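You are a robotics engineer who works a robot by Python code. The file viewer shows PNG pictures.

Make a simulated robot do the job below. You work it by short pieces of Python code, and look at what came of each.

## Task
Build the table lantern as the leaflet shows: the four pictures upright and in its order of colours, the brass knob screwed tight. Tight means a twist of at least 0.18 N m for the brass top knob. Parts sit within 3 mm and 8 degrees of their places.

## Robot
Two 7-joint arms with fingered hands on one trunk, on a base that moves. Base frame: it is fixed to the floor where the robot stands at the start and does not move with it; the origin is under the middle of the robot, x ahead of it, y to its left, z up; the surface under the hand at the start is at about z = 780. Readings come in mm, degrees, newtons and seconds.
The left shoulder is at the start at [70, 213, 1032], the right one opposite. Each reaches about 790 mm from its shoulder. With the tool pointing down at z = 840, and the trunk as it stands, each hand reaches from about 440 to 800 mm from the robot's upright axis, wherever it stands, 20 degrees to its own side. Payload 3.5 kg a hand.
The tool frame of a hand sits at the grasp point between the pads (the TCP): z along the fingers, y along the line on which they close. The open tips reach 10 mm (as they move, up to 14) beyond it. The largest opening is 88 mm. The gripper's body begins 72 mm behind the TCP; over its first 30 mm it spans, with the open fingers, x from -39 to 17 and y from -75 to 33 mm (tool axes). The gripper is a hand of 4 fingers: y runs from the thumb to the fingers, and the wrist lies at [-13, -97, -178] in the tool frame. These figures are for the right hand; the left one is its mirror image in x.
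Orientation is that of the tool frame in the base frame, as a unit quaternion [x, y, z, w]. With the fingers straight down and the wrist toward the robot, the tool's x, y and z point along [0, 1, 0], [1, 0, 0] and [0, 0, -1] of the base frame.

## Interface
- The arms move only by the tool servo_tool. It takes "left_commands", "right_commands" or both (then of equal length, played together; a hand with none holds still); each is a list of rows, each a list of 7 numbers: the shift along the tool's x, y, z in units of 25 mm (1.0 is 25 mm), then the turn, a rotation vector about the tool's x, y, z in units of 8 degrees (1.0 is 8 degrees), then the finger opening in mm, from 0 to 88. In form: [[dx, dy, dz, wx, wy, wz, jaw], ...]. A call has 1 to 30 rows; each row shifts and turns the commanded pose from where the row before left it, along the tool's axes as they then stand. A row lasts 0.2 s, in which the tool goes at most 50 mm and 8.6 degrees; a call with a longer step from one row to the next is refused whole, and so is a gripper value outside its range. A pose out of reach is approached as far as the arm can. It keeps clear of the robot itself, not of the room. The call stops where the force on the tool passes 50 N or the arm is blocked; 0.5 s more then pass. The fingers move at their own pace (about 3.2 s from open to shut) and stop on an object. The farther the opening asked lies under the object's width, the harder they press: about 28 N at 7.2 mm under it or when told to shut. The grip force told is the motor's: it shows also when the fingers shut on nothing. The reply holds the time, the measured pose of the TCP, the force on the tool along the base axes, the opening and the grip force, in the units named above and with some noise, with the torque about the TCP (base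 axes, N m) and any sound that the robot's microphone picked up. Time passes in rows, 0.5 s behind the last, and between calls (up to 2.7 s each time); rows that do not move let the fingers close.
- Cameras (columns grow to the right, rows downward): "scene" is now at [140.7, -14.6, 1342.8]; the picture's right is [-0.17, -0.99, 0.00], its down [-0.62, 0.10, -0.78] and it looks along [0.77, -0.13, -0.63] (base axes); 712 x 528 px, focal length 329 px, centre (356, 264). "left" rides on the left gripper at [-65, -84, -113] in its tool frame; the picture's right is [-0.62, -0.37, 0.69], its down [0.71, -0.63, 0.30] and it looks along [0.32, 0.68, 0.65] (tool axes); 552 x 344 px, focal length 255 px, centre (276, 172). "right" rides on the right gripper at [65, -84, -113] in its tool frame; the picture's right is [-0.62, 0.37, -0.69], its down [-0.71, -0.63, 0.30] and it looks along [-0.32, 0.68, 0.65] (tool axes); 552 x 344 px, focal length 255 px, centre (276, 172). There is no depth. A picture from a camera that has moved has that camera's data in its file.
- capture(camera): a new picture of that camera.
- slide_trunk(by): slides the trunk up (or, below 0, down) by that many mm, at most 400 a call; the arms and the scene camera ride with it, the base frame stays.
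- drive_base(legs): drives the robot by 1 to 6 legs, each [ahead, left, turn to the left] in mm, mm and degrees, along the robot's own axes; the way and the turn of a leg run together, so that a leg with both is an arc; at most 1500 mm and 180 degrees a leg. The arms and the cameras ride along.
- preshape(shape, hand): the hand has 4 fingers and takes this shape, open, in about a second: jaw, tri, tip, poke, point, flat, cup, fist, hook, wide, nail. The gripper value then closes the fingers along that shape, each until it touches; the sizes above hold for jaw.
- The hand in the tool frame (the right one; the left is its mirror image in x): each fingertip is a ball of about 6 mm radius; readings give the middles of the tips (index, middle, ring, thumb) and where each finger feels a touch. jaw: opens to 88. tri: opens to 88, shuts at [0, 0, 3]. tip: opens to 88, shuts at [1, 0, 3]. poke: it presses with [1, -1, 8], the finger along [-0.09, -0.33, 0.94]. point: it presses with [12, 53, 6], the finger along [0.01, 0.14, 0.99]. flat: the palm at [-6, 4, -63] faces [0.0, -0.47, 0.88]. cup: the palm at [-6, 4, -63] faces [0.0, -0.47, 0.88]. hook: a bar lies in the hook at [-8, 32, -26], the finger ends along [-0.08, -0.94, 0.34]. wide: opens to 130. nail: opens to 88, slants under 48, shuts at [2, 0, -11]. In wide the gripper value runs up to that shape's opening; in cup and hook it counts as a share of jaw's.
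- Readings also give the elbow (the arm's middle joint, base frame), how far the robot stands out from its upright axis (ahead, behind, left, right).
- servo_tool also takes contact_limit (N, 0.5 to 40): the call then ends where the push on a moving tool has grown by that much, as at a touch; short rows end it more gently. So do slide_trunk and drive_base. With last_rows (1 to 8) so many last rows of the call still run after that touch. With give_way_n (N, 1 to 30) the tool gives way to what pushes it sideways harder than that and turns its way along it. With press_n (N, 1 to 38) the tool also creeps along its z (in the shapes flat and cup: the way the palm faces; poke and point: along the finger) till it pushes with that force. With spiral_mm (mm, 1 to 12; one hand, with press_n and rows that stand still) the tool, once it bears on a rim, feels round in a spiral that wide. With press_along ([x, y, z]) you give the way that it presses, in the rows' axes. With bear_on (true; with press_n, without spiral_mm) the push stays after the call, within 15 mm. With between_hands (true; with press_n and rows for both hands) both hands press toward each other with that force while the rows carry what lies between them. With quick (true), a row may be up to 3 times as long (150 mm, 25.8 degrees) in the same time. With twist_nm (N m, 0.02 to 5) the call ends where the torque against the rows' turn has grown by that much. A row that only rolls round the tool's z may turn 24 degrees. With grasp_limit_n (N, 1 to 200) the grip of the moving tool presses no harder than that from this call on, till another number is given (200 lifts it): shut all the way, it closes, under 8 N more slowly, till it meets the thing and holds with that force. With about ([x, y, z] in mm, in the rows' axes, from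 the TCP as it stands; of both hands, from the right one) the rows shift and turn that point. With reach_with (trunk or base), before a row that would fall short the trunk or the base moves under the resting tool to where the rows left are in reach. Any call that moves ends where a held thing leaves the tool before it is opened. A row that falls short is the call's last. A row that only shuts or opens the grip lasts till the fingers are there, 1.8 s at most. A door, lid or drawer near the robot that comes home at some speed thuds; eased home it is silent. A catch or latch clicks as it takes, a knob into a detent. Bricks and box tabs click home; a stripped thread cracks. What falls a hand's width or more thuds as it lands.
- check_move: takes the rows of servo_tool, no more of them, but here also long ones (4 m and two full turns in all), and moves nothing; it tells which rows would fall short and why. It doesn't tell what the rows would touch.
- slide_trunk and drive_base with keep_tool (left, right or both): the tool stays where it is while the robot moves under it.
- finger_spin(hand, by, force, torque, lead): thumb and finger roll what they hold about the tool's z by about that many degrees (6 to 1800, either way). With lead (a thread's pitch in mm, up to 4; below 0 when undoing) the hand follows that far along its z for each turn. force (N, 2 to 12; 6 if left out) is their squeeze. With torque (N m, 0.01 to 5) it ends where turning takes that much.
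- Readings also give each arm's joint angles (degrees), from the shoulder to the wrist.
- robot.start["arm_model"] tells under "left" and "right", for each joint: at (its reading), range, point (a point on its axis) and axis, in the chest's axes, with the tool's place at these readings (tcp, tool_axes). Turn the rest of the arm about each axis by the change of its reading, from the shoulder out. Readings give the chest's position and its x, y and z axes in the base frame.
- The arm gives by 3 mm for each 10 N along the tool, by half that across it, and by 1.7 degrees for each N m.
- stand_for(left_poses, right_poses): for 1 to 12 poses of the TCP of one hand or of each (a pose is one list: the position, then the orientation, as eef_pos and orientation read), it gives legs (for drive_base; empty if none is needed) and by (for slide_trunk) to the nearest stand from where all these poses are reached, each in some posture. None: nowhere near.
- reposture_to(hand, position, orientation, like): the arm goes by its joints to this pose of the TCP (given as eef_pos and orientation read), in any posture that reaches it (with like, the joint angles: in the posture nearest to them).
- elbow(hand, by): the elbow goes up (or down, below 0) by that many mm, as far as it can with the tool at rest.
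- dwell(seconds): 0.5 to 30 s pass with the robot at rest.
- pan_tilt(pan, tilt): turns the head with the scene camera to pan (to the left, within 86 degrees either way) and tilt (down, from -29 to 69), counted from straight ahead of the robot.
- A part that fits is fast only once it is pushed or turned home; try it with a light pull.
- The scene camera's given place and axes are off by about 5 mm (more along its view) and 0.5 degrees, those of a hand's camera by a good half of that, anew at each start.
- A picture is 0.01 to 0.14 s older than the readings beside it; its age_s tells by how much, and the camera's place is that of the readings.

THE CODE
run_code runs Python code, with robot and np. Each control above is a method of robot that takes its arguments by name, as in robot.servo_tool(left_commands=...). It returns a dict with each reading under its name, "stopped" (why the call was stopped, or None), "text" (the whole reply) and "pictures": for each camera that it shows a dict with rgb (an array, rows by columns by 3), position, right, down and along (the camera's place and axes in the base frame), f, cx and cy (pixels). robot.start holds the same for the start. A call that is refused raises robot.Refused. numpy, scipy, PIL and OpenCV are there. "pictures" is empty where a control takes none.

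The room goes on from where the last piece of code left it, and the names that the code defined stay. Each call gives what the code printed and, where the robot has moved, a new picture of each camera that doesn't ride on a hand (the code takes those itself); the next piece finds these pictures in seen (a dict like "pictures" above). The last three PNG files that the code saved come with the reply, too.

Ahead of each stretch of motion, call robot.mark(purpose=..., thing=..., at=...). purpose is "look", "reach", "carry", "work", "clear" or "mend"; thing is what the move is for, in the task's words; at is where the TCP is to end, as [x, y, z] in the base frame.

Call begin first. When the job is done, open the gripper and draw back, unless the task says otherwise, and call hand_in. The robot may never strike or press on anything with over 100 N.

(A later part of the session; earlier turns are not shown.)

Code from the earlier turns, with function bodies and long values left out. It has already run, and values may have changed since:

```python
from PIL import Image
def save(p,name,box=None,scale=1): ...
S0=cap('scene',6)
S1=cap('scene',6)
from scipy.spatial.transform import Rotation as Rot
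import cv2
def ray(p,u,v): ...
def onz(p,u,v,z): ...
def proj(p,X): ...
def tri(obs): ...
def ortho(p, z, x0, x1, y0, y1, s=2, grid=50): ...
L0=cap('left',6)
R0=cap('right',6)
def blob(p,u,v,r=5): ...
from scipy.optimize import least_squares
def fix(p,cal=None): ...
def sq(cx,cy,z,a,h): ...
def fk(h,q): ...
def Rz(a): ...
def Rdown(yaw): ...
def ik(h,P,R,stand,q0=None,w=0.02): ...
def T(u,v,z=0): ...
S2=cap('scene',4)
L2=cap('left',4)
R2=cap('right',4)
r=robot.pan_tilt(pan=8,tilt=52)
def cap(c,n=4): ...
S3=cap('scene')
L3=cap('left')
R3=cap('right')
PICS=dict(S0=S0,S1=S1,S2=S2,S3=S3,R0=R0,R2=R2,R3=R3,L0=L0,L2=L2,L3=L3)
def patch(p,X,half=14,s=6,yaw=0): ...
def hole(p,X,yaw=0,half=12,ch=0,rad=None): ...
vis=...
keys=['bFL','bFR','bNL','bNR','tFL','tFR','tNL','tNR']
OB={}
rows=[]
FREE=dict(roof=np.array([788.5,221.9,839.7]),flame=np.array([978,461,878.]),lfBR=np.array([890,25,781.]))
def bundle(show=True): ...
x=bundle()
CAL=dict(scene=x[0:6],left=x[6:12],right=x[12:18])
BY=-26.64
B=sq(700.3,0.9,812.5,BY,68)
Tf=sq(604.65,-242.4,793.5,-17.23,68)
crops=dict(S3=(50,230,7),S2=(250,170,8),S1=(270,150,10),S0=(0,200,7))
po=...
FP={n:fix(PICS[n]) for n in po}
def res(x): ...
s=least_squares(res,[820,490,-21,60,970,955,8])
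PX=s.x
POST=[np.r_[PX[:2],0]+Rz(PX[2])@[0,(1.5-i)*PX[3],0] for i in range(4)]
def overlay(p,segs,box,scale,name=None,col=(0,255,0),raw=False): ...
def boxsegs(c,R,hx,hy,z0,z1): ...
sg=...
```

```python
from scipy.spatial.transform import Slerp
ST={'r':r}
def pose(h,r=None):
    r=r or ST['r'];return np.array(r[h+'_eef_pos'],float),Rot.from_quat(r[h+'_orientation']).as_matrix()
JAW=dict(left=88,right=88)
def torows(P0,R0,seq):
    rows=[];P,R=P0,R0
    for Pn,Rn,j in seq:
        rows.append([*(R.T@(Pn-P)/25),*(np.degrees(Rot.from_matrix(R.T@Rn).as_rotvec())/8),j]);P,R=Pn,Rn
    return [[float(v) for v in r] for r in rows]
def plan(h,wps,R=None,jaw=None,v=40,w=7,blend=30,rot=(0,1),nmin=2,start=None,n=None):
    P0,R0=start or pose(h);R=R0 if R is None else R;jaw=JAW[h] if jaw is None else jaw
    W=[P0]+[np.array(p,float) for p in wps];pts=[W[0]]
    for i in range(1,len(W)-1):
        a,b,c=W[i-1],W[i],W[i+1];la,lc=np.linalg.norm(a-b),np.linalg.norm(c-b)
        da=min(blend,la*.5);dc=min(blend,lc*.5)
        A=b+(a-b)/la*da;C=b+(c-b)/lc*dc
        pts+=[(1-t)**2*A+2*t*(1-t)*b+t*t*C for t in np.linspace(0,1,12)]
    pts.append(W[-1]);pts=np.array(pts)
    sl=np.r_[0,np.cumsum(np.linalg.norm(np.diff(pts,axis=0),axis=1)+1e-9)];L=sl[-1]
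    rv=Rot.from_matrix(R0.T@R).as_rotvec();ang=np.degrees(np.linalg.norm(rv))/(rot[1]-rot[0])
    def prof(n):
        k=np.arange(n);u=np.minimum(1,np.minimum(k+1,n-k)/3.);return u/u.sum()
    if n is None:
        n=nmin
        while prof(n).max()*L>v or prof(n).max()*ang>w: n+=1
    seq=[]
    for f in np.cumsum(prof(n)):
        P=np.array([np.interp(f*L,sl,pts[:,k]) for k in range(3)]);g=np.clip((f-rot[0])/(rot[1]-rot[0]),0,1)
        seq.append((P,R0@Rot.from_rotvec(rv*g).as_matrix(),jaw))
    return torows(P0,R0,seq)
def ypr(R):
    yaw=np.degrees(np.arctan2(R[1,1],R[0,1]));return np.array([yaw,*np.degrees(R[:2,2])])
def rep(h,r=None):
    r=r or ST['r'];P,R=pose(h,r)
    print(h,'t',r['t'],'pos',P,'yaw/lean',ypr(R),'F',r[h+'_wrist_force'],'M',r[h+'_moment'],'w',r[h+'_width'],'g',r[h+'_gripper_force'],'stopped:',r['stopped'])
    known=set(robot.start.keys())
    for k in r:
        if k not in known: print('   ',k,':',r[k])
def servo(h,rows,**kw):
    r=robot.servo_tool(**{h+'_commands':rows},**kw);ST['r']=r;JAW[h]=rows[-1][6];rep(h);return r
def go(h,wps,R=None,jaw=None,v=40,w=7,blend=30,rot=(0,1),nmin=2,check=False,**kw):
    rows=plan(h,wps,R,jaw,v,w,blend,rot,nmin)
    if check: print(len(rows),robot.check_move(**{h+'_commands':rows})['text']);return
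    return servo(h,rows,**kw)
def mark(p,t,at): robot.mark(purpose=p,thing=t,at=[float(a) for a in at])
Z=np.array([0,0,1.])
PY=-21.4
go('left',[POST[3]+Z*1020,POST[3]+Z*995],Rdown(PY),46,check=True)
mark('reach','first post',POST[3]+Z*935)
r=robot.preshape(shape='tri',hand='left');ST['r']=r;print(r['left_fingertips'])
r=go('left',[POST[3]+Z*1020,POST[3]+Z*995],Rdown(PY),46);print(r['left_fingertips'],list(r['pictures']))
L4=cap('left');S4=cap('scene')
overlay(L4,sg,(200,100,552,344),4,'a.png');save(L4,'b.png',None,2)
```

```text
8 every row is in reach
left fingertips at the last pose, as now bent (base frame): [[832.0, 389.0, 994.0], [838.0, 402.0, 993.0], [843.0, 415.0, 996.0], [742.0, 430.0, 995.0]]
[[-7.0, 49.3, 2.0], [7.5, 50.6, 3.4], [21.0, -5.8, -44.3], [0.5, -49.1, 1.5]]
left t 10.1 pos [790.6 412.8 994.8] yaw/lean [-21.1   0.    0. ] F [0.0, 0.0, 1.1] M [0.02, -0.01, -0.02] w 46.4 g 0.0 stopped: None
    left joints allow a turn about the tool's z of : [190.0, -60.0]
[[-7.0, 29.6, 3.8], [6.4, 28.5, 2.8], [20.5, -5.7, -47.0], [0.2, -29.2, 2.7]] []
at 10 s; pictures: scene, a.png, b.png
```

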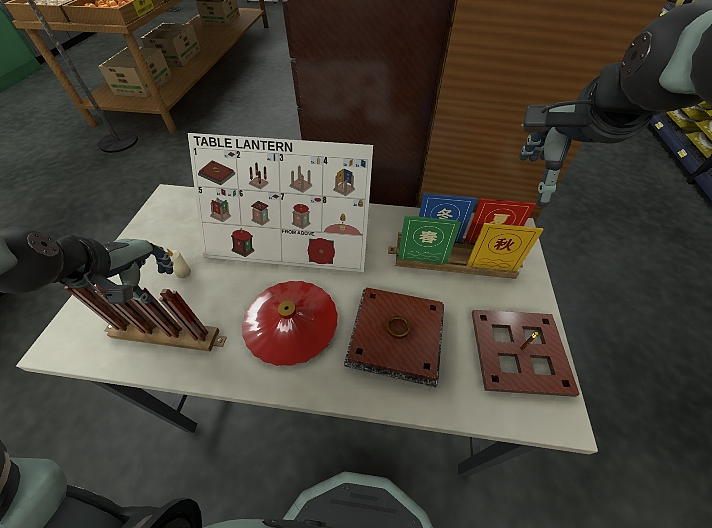

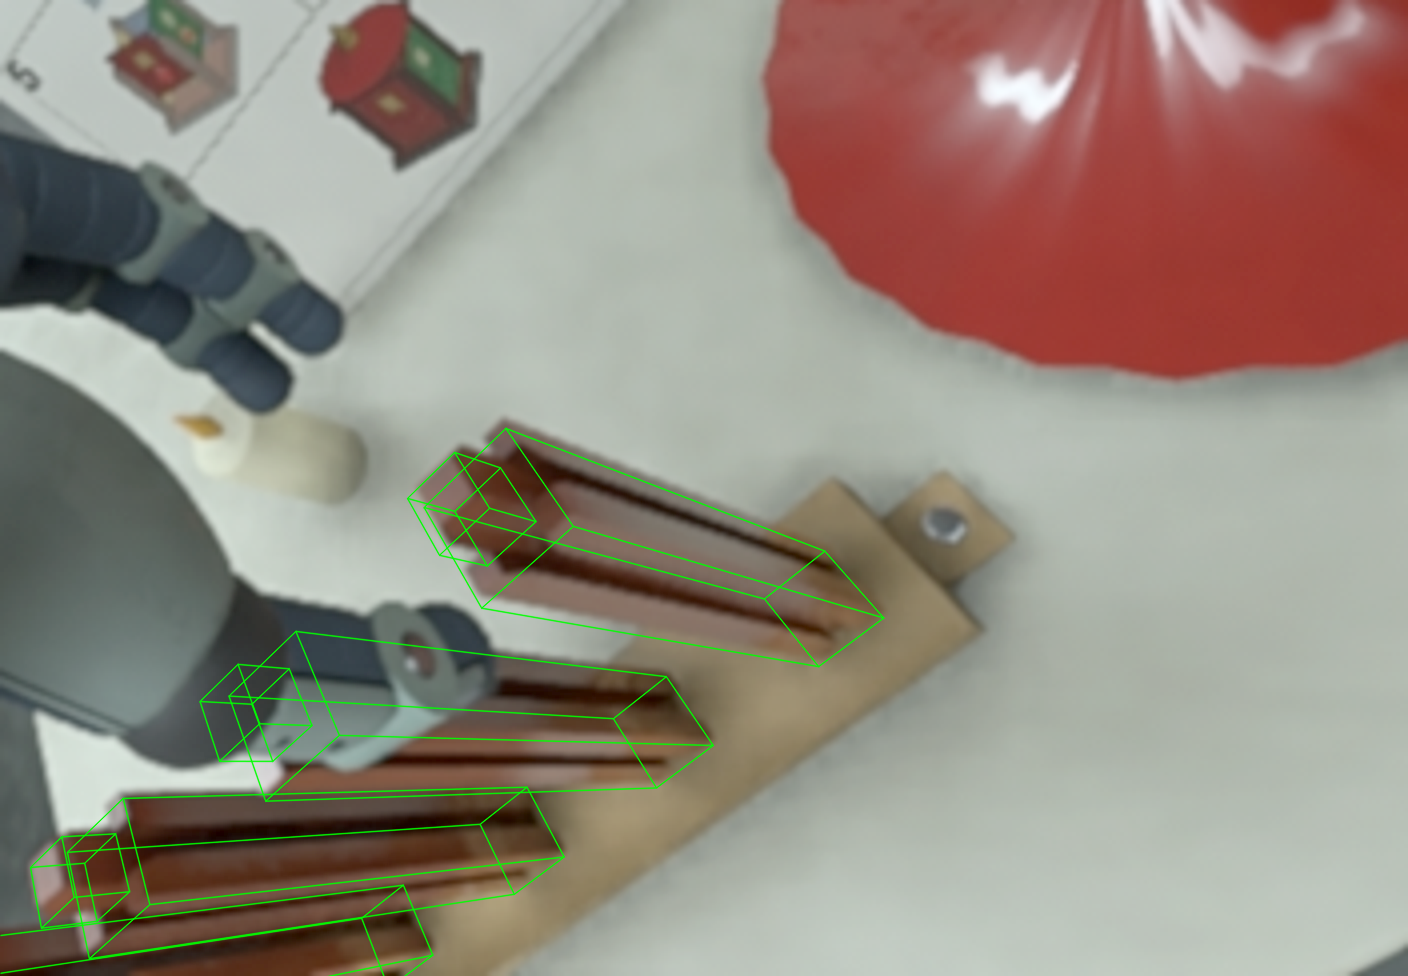

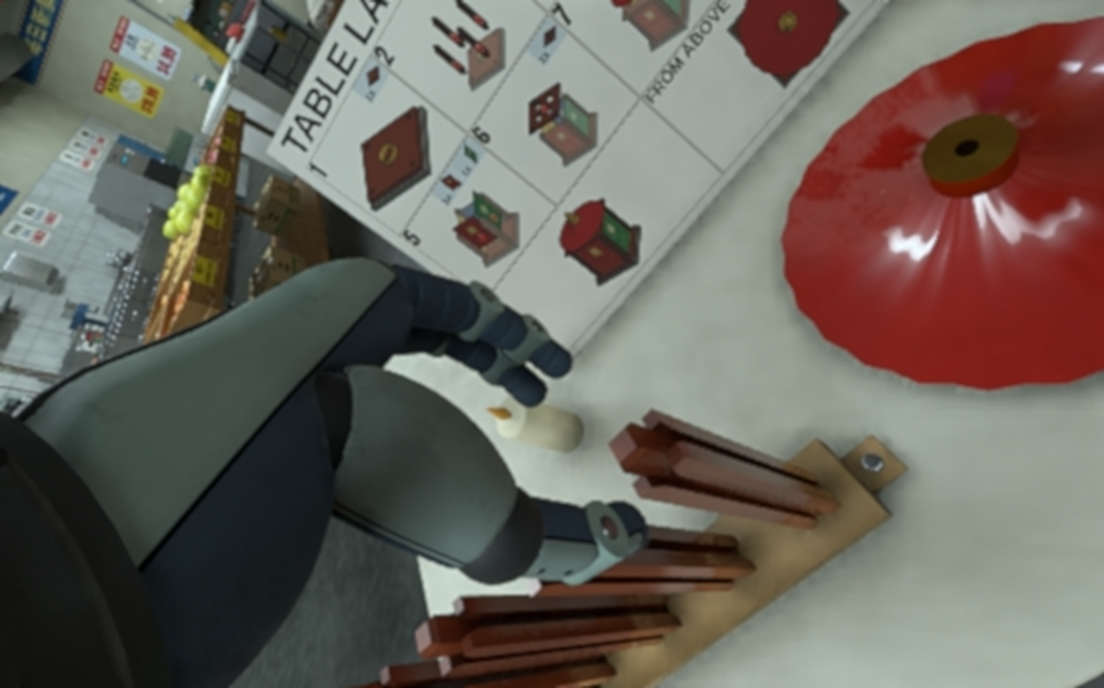

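```python
def tips(h,r=None):
    r=r or ST['r'];P,R=pose(h,r);return P+np.array(r[h+'_fingertips'])@R.T
def ballsegs(p,c,rad=6):
    q=fix(p);d=c-q['position'];d/=np.linalg.norm(d);a=np.cross(d,Z);a/=np.linalg.norm(a);b=np.cross(d,a)
    ts=np.linspace(0,2*np.pi,25);Q=[c+rad*(np.cos(t)*a+np.sin(t)*b) for t in ts];return list(zip(Q[:-1],Q[1:]))
def circsegs(c,rad,R=np.eye(3)):
    ts=np.linspace(0,2*np.pi,49);Q=[np.asarray(c,float)+rad*R@[np.cos(t),np.sin(t),0] for t in ts];return list(zip(Q[:-1],Q[1:]))
s2=[]
for c in tips('left'): s2+=ballsegs(L4,c)
overlay(L4,s2,(235,155,435,295),7,'a.png');
RL4=ST['r']
```

```text
at 10 s; pictures: a.png
```

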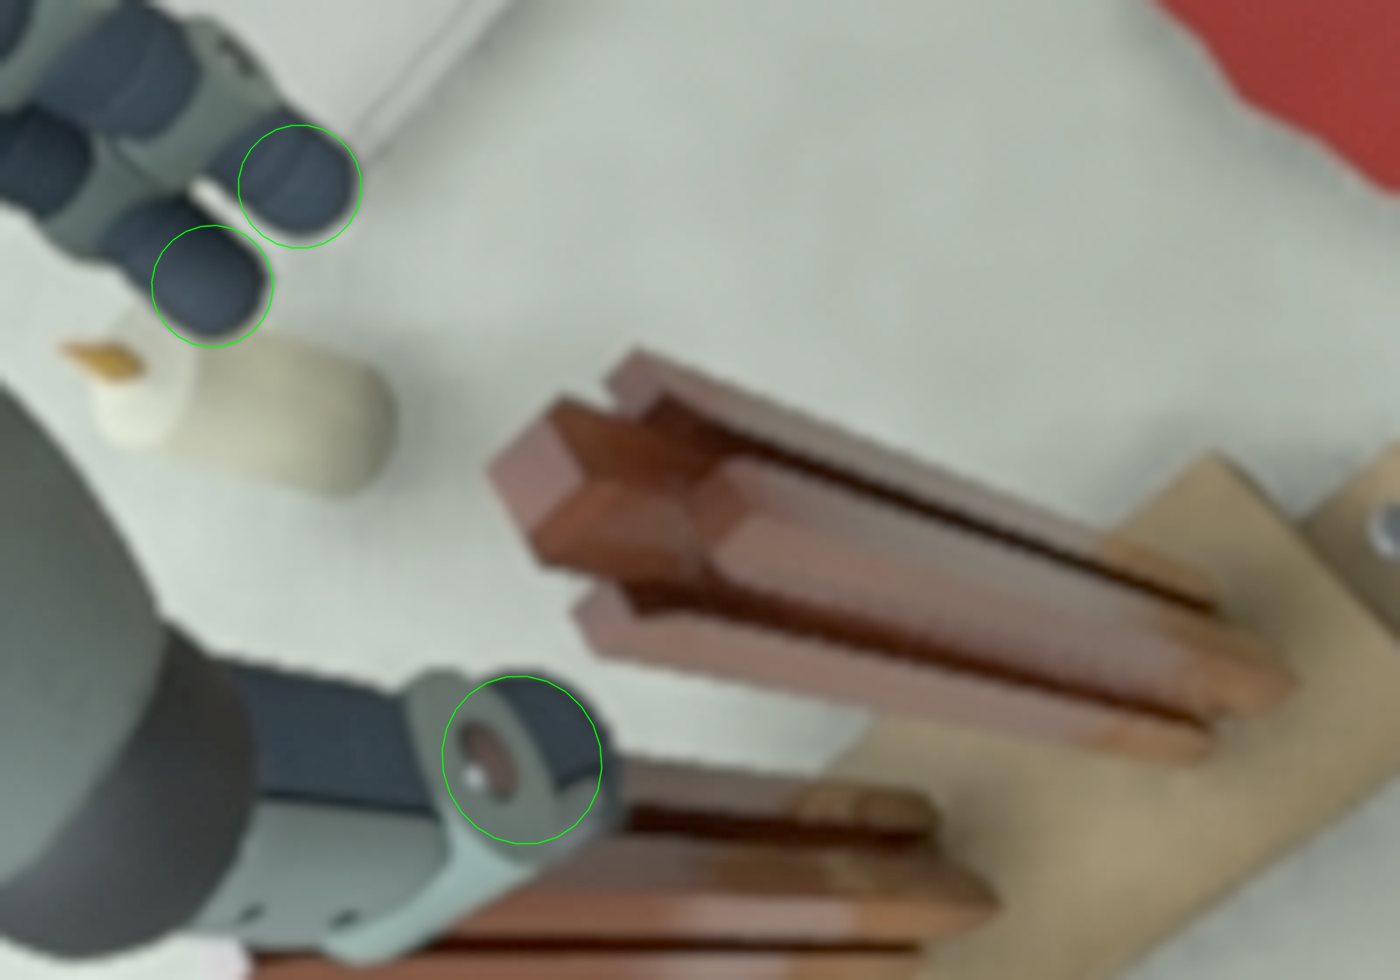

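```python
t4=onz(fix(L4),311.4,223.3,970);print(t4,POST[3])
G=np.r_[(t4[:2]*.7+POST[3][:2]*.3),935]
r=go('left',[G],Rdown(PY),36,v=20)
r=servo('left',[[0,0,0,0,0,0,0]]*2);print(r['text'])
L5=cap('left');save(L5,'a.png',(200,100,552,344),4)
```

```text
[790.73 409.98 970.  ] [789.73 411.26   0.  ]
left t 12.0 pos [789.1 410.2 936.2] yaw/lean [-21.6   -0.09  -0.06] F [0.3, -0.2, 0.6] M [0.04, 0.0, -0.01] w 36.5 g 0.1 stopped: None
    left joints allow a turn about the tool's z of : [190.0, -250.0]
left t 13.9 pos [789.  410.2 936.1] yaw/lean [-21.6   -0.09  -0.06] F [0.2, 0.2, -0.3] M [0.0, -0.04, 0.02] w 11.3 g 19.7 stopped: None
    left_mean force : [0.05, 0.01, 0.13]
    left_touch : [[-7.8, 7.3, 3.6], [5.5, 7.4, 3.1], None, [-0.9, -15.0, 1.9]]
    right_mean force : [0.17, 0.16, 0.21]
    left joints allow a turn about the tool's z of : [190.0, -250.0]
t: 13.9
left_eef_pos: [789.0, 410.2, 936.1]
left_orientation: [0.827, 0.562, -0.001, 0.0]
left_wrist_force: [0.2, 0.2, -0.3]
left_mean force: [0.05, 0.01, 0.13]
left_moment: [0.0, -0.04, 0.02]
left_width: 11.3
left_gripper_force: 19.7
left_shape: tri
left_fingertips: [[-8.5, 9.5, 3.0], [4.9, 10.5, 3.4], [21.2, -6.0, -51.2], [0.0, -15.5, 2.0]]
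left_touch: [[-7.8, 7.3, 3.6], [5.5, 7.4, 3.1], -, [-0.9, -15.0, 1.9]]
left_joint angles: [149.6, 20.2, -40.6, 129.6, -31.2, 12.7, -42.7]
left_elbow: [600.2, 427.7, 1383.4]
right_eef_pos: [707.3, -158.4, 1170.8]
right_orientation: [0.825, 0.566, 0.0, 0.0]
right_wrist_force: [0.2, 1.0, -0.3]
right_mean force: [0.17, 0.16, 0.21]
right_moment: [0.01, 0.0, 0.0]
right_width: 87.6
right_gripper_force: 0.0
right_shape: jaw
right_fingertips: [[5.1, 49.0, 2.1], [-9.0, 50.5, 3.3], [-22.3, 49.5, 0.4], [-1.0, -49.6, 1.2]]
right_joint angles: [168.4, 4.2, 9.9, 103.6, 11.6, -28.0, -2.0]
right_elbow: [337.9, -72.2, 1445.3]
left joints allow a turn about the tool's z of: [190.0, -250.0]
trunk travel left (down, up): [-725.0, 115.0]
robot x, y, heading: [276.8, 196.1, -21.1]
stands out: [597.0, 265.0, 464.0, 281.0]
chest position: [276.8, 196.8, 1160.9]
chest axes: [[0.933, -0.3597, -0.0025], [0.3597, 0.9331, -0.0008], [0.0027, -0.0001, 1.0]]
head pan, tilt: [8.0, 51.9]
at 14 s; pictures: scene, a.png
```

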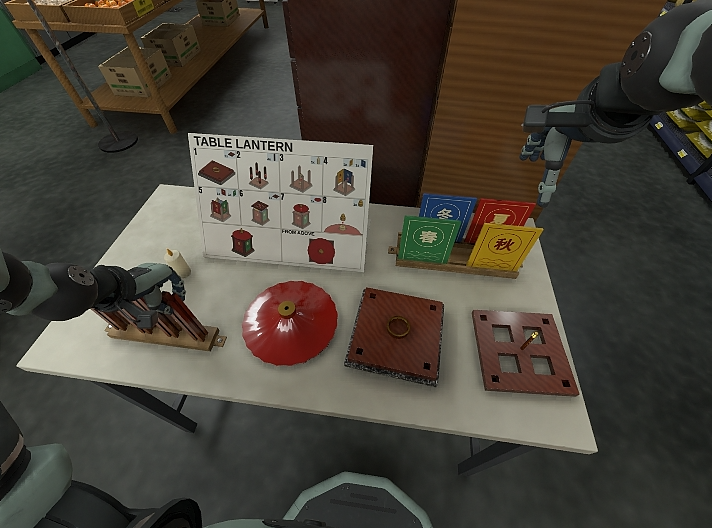

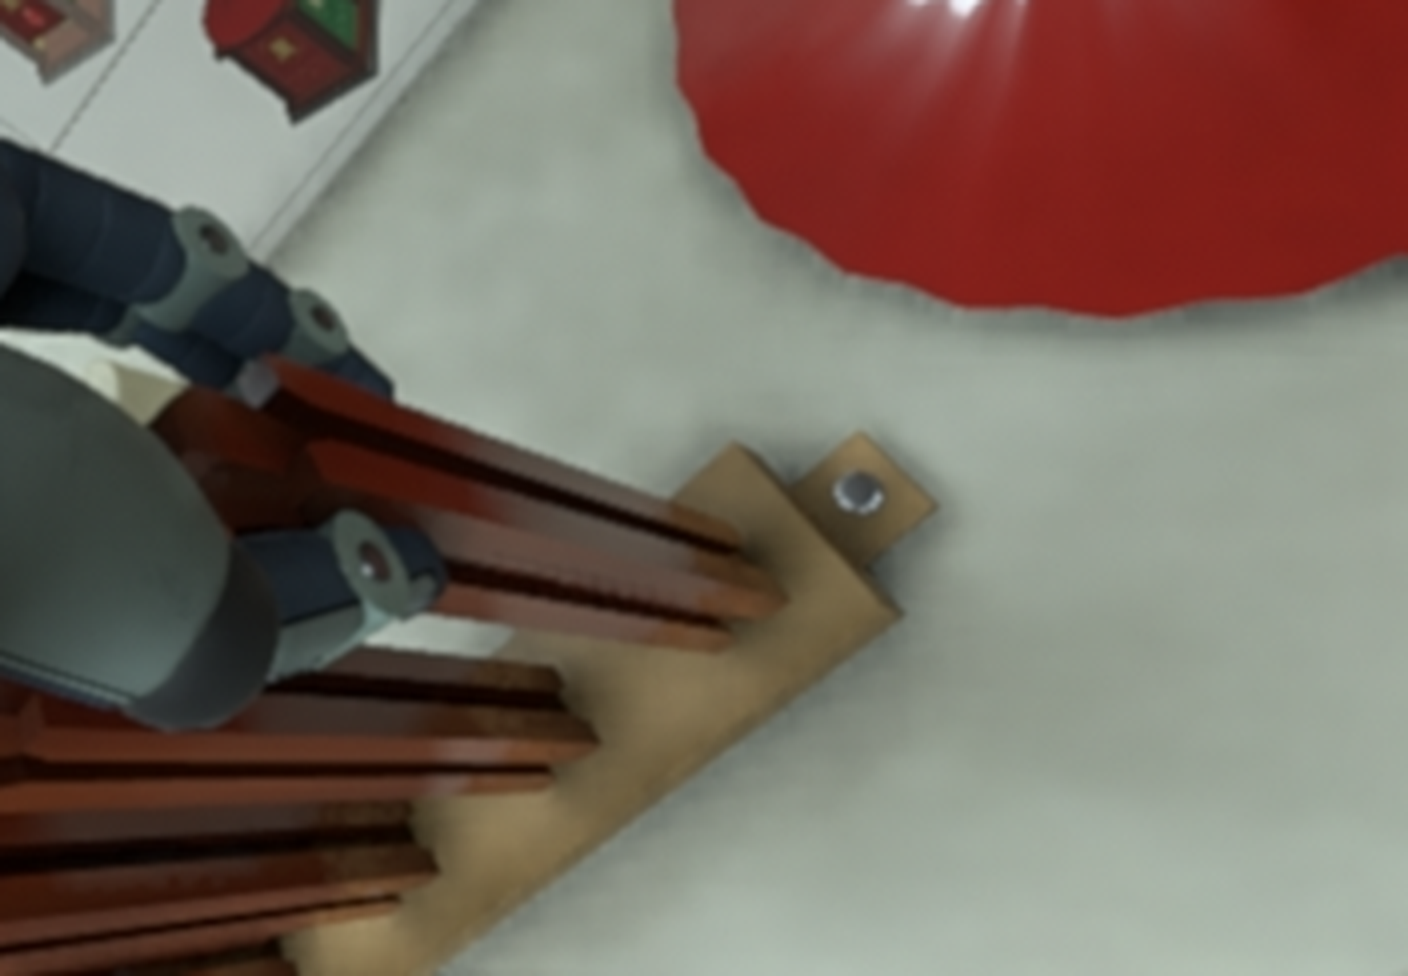

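```python
s2=[]
for c in tips('left'): s2+=ballsegs(L5,c)
c=np.r_[t4[:2],0]
s2+=boxsegs(c,Rz(PY),11,11,796,956)
overlay(L5,s2,(225,160,425,290),7,'a.png');
```

```text
at 14 s; pictures: a.png
```

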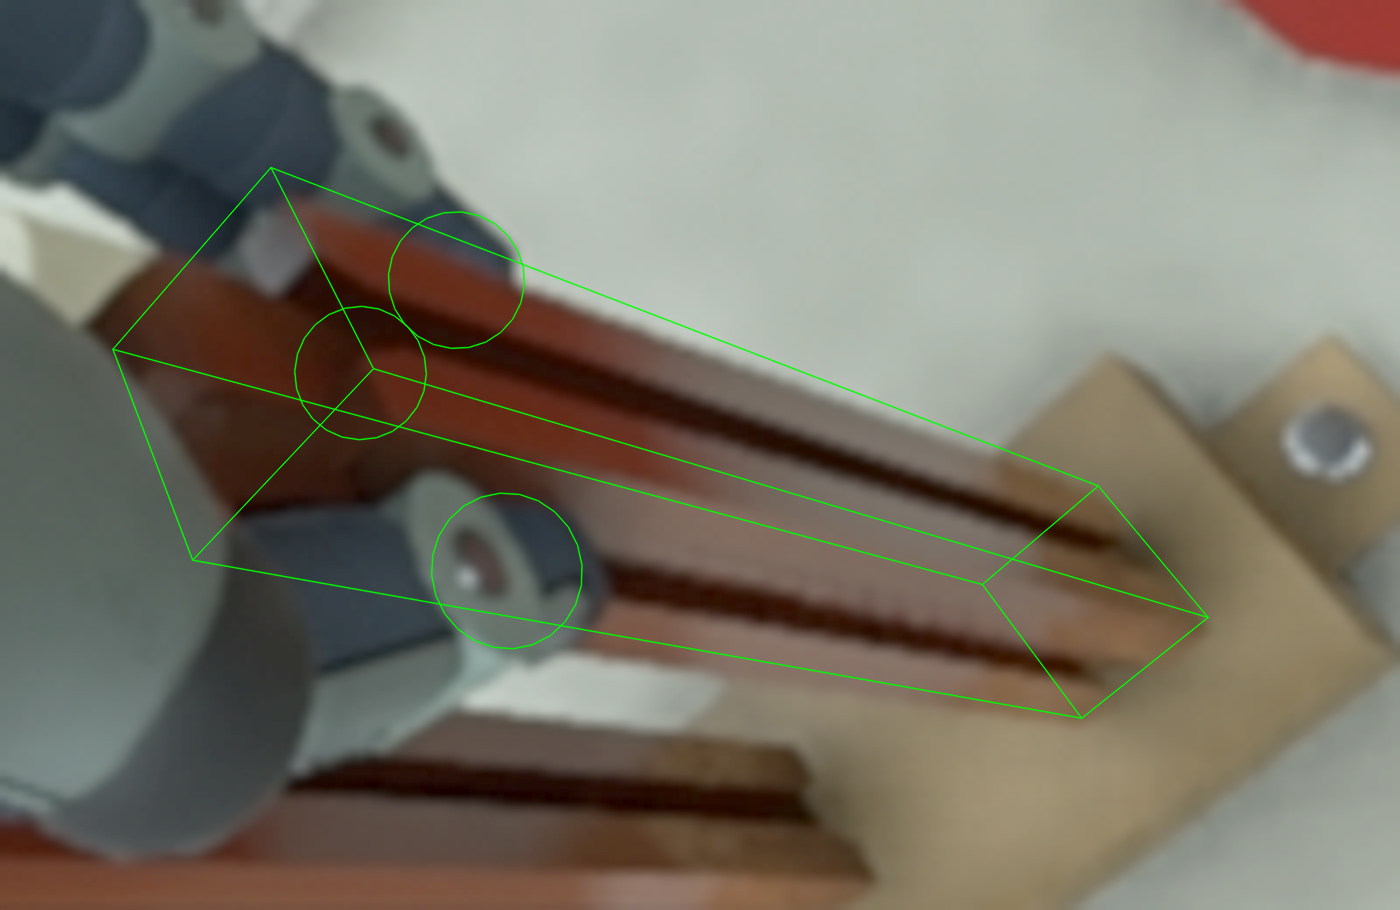

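```python
def camat(h,P,R):
    sg_=1 if h=='right' else -1
    M=np.array([[-0.62,0.369,-0.692],[-0.714,-0.631,0.303],[-0.325,0.682,0.655]]) if h=='right' else np.array([[-0.62,-0.369,0.692],[0.714,-0.631,0.303],[0.325,0.682,0.655]])
    return dict(position=np.array(P)+R@[65*sg_,-84,-113],right=R@M[0],down=R@M[1],along=R@M[2],f=255.1,cx=276,cy=172)
STAND=(276.7,196.1,-21.1,1161)
for P,yw in [((680,-300,1020),70),((700,-320,1020),80),((660,-320,1000),63),((690,-330,1000),90)]:
    c=camat('right',P,Rdown(yw));q,e,m=ik('right',P,Rdown(yw),STAND)
    print(P,yw,c['position'],q.round(0),round(e,1),round(m))
    print('   ',{k:(proj(c,B[k]).round(0).tolist(),proj(c,B[k]+Z*170).round(0).tolist()) for k in B})
```

```text
(680, -300, 1020) 70 [ 590.19 -356.7  1133.  ] [121.  34.  12.  54. -35. -78. -79.] 0.0 37
    {'FL': ([263.0, 106.0], [332.0, 56.0]), 'FR': ([224.0, 135.0], [301.0, 80.0]), 'NL': ([222.0, 46.0], [285.0, -26.0]), 'NR': ([169.0, 63.0], [234.0, -27.0])}
(700, -320, 1020) 80 [ 621.4  -391.44 1133.  ] [ 107.   29.   27.   29.  -10.  -97. -106.] 0.0 18
    {'FL': ([277.0, 117.0], [346.0, 73.0]), 'FR': ([235.0, 136.0], [312.0, 84.0]), 'NL': ([244.0, 59.0], [308.0, -3.0]), 'NR': ([194.0, 64.0], [260.0, -15.0])}
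(660, -320, 1000) 63 [ 563.95 -365.34 1113.  ] [122.  36.   3.  58. -42. -70. -74.] 0.0 42
    {'FL': ([263.0, 83.0], [334.0, 25.0]), 'FR': ([231.0, 115.0], [311.0, 53.0]), 'NL': ([216.0, 22.0], [281.0, -61.0]), 'NR': ([168.0, 43.0], [236.0, -60.0])}
(690, -330, 1000) 90 [ 625. -414. 1113.] [  97.   24.   27.   11.   -0. -109. -125.] 2.3 6
    {'FL': ([303.0, 139.0], [378.0, 102.0]), 'FR': ([263.0, 151.0], [347.0, 105.0]), 'NL': ([279.0, 82.0], [347.0, 30.0]), 'NR': ([233.0, 80.0], [307.0, 12.0])}
at 14 s; pictures: none, as the robot has not moved
```

```python
RW=np.array([690,-310,1020.])
rr=plan('right',[RW],Rdown(74),88,w=8)
P,R=pose('left')
lr=torows(P,R,[(P+Z*85*f,R,0) for f in (lambda t:(1-np.cos(np.pi*t**1.4))/2)(np.arange(1,len(rr)+1)/len(rr))])
print(len(rr),robot.check_move(left_commands=lr,right_commands=rr)['text'])
mark('carry','first post',B['FR']+Z*140)
r=robot.servo_tool(left_commands=lr,right_commands=rr);ST['r']=r;rep('left');rep('right');print(r['chest position'],r['left_fingertips'])
L6=cap('left');R6=cap('right');S6=cap('scene')
P,R=pose('left')
overlay(L6,boxsegs(P,R,11,11,-20,140),(225,160,425,290),7,'a.png');save(R6,'b.png',None,2)
```

```text
14 every row is in reach
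left fingertips at the last pose, as now bent (base frame): [[794.0, 398.0, 1018.0], [800.0, 410.0, 1018.0], [790.0, 431.0, 1072.0], [773.0, 415.0, 1019.0]]
right fingertips at the last pose, as now bent (base frame): [[697.0, -263.0, 1017.0], [711.0, -266.0, 1016.0], [724.0, -270.0, 1019.0], [674.0, -359.0, 1018.0]]
left t 17.9 pos [ 788.8  410.9 1021.4] yaw/lean [-21.6   0.    0. ] F [-0.5, -0.3, -1.1] M [-0.02, -0.01, -0.01] w 12.2 g 19.8 stopped: None
    left_touch : [[-6.0, 7.2, 3.8], [8.2, 6.9, 2.8], None, [0.6, -14.4, 1.5]]
    left joints allow a turn about the tool's z of : [190.0, -40.0]
    right joints allow a turn about the tool's z of : [240.0, 0.0]
right t 17.9 pos [ 688.8 -311.7 1019.7] yaw/lean [74.02 -0.08  0.24] F [0.0, 0.0, -0.2] M [-0.02, 0.0, -0.01] w 87.6 g 0.0 stopped: None
    left_touch : [[-6.0, 7.2, 3.8], [8.2, 6.9, 2.8], None, [0.6, -14.4, 1.5]]
    left joints allow a turn about the tool's z of : [190.0, -40.0]
    right joints allow a turn about the tool's z of : [240.0, 0.0]
[277.3, 195.8, 1162.4] [[-5.7, 10.6, 4.3], [7.7, 11.5, 2.5], [21.3, -3.1, -55.0], [0.0, -15.5, 2.0]]
at 18 s; pictures: scene, a.png, b.png
```

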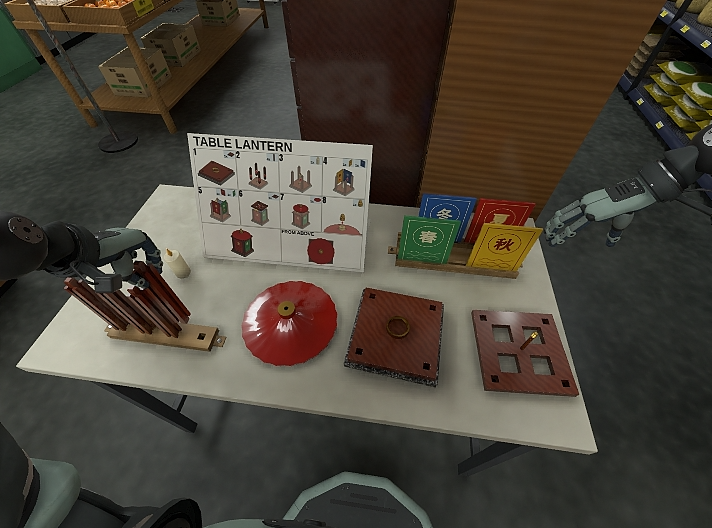

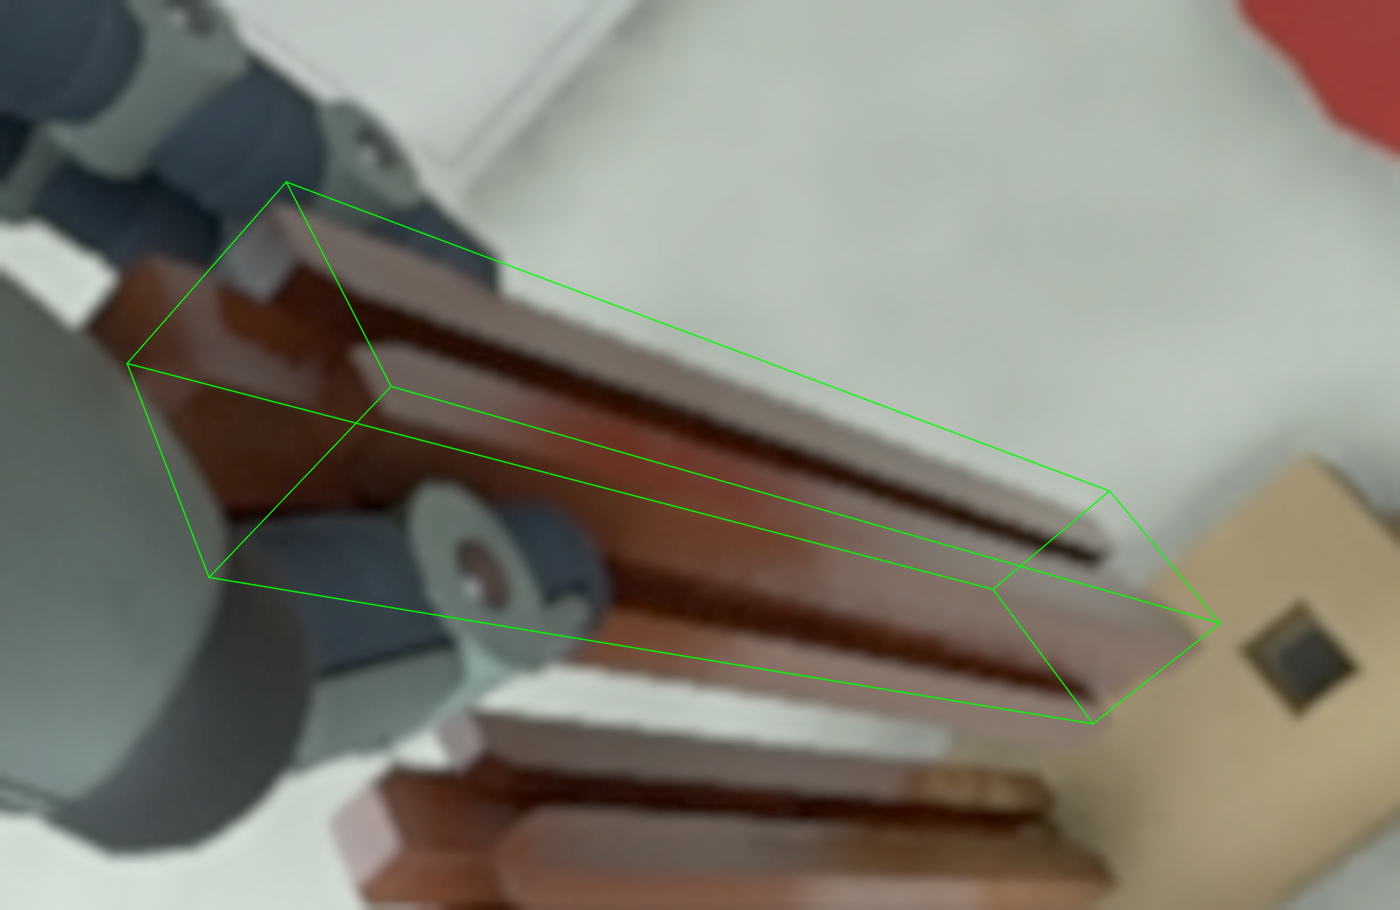

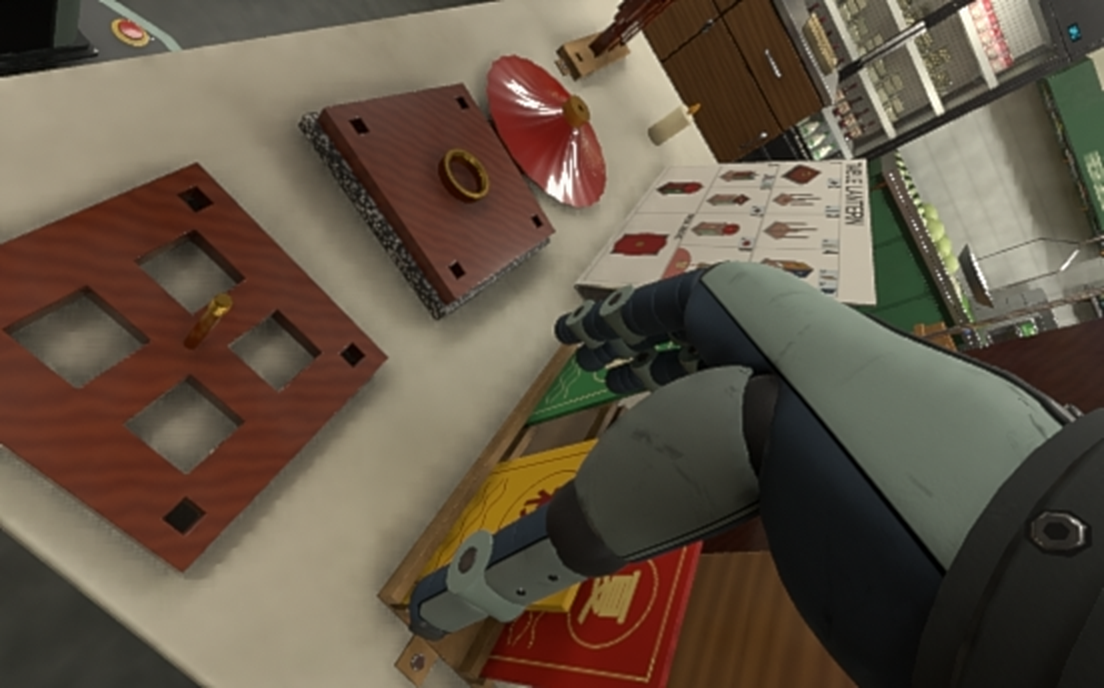

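```python
PICS.update(R6=R6,L4=L4,L6=L6)
for k in ['bFL','bFR','bNL','bNR','tFL','tFR','tNL']:
    OB[k,'R6']=hole(R6,(B if k[0]=='b' else Tf)[k[1:]],-26.5 if k[0]=='b' else -17.3)[0]
for n in ['R6','L4','L6']: OB['roof',n]=hole(PICS[n],[789.8,222.3,837.7],0,9,0,1)[0]
x=bundle(False)
CAL=dict(scene=x[0:6],left=x[6:12],right=x[12:18]);BY=x[21];B=sq(*x[18:22],68);Tf=sq(*x[22:26],68);BC=x[18:21].copy()
off=np.array([1,-3.5,0])
H=B['FR']-Rdown(BY)@off+Z*167
go('left',[np.r_[H[:2],1021],H],Rdown(BY),check=True)
```

```text
cost 40.14249124158522 172
scene [-1.11  0.16  9.83  0.31  0.23  0.41] +- [0.96 1.4  1.41 0.08 0.07 0.06]
left [ 1.38 -0.22 -1.1   0.11  0.16 -0.07] +- [1.21 1.04 1.28 0.1  0.1  0.09]
right [ 0.43 -0.19 -0.34  0.05 -0.11 -0.28] +- [1.14 0.78 1.16 0.08 0.08 0.07]
base [698.52  -0.14 814.3  -26.69] +- [0.47 0.44 1.55 0.08]
top [ 602.76 -242.86  795.43  -17.31   67.85] +- [0.41 0.39 1.55 0.08 0.09]
roof [788.54 220.98 838.66] +- [0.68 0.63 1.62]
flame [986.33 466.52 875.12] +- [2.36 1.7  2.35]
lfBR [880.56  27.28 785.27] +- [0.98 0.65 1.93]
16 left hand would fall short: row 14 (row 14: the arm would meet the robot's body; short by 37.0 mm and 0.0 degrees; another posture of the arm reaches the last pose; with reach_with the robot looks for a place from which the rows are in reach)
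left fingertips at the last pose, as now bent (base frame): [[737.0, -105.0, 977.0], [743.0, -93.0, 978.0], [736.0, -74.0, 1036.0], [715.0, -88.0, 979.0]]
at 18 s; pictures: scene
```

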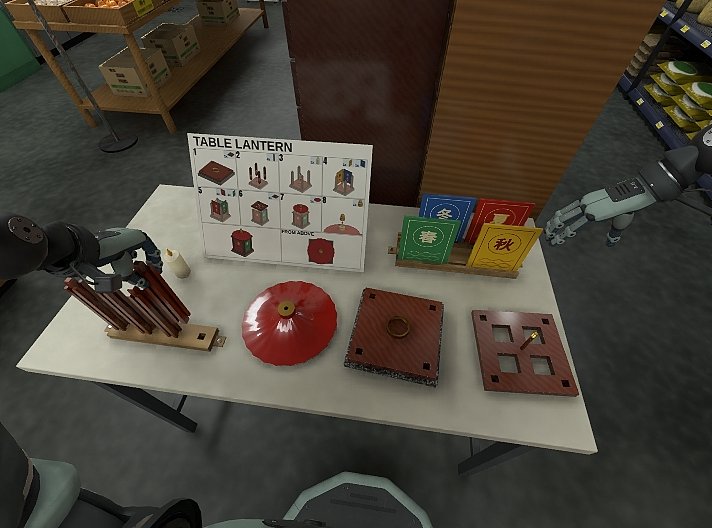

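```python
for k in ['FR','NR','FL','NL']:
  for yw in [BY,BY-90]:
    H=B[k]-Rdown(yw)@off+Z*140
    rows=plan('left',[np.r_[H[:2],1021],H],Rdown(yw),w=8)
    print(k,round(yw),len(rows),robot.check_move(left_commands=rows)['text'].split('\n')[0], ik('left',H,Rdown(yw),STAND)[0].round())
```

```text
FR -27 17 left hand would fall short: row 14 (row 14: the arm would meet the robot's body; short by 33.0 mm and 0.0 degrees; another posture of the arm reaches the last pose; with reach_with the robot looks for a place from which the rows are in reach) [118. -15.  58.  78.  56.   3.   0.]
FR -117 17 every row is in reach [113.  -6.  38.  64.  -5. -44. -72.]
NR -27 16 left hand would fall short: row 6, 8, 9, 10, 11, 12, 13, 14 (row 6: the arm would meet the robot's body; short by 27.0 mm and 0.0 degrees; another posture of the arm reaches the last pose; with reach_with the robot looks for a place from which the rows are in reach) [128. -16.  68. 110.  66.   9.  30.]
NR -117 16 every row is in reach [132.  -4.  35. 105. -12. -18. -65.]
FL -27 13 every row is in reach [134.  -5.  32. 102.  28.   3.   7.]
FL -117 14 every row is in reach [120.   1.  11.  72. -37. -43. -63.]
NL -27 12 left hand would fall short: row 7, 8, 9 (row 7: the arm would meet the robot's body; short by 26.0 mm and 0.0 degrees; another posture of the arm reaches the last pose; with reach_with the robot looks for a place from which the rows are in reach) [145.  -5.  42. 133.  37.  17.  27.]
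NL -117 14 every row is in reach [139.   2.   9. 114. -32. -22. -76.]
at 18 s; pictures: scene
```

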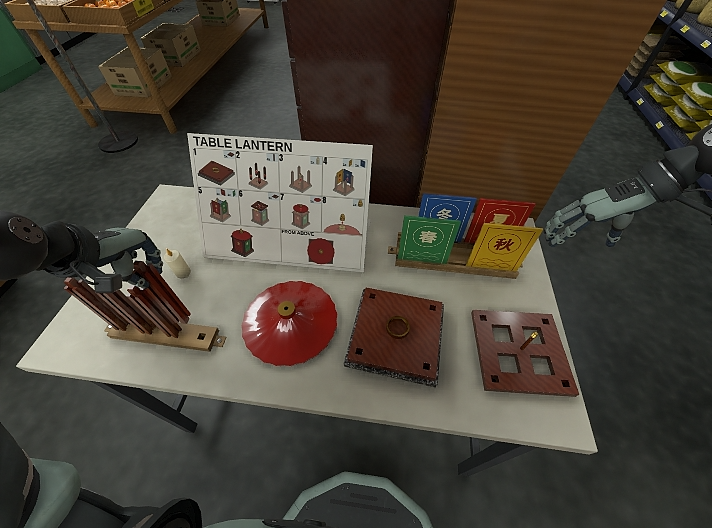

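```python
RP=Rdown(BY-90)
H=B['FR']-RP@off+Z*166
r=go('left',[np.r_[H[:2],1021],H],RP,w=8,rot=(0,.95));print(H,r['chest position'])
L7=cap('left');R7=cap('right');S7=cap('scene')
def around(p,X,w,h):
    u,v=proj(fix(p),X);return (int(u-w/2),int(v-h/2),int(u-w/2)+w,int(v-h/2)+h)
def postsegs(c,R): # c: centre of lower shoulder, R z down
    return boxsegs(c,R,11,11,-160,0)+boxsegs(c,R,6,6,0,14)
P,R=pose('left');c=P+R@(off+[0,0,140])
hs=boxsegs(B['FR'],Rz(BY),6.3,6.3,0,0)
sg=postsegs(c,R)+hs
overlay(L7,sg,(255,170,455,300),7,'a.png');overlay(R7,sg,around(R7,c+Z*60,130,100),10,'b.png');overlay(S7,sg,around(S7,c+Z*60,80,80),12,'c.png');
```

```text
left t 21.6 pos [723.8 -96.3 981.8] yaw/lean [-116.96    0.     -0.  ] F [0.2, -0.5, -0.7] M [-0.01, -0.02, -0.02] w 10.2 g 19.7 stopped: None
    left_touch : [[-6.8, 6.8, 3.9], [6.8, 7.3, 3.1], None, [-0.8, -14.0, 1.2]]
    left joints allow a turn about the tool's z of : [20.0, -10.0]
[726.27 -94.12 980.3 ] [277.2, 193.0, 1161.2]
at 22 s; pictures: scene, a.png, b.png, c.png
```

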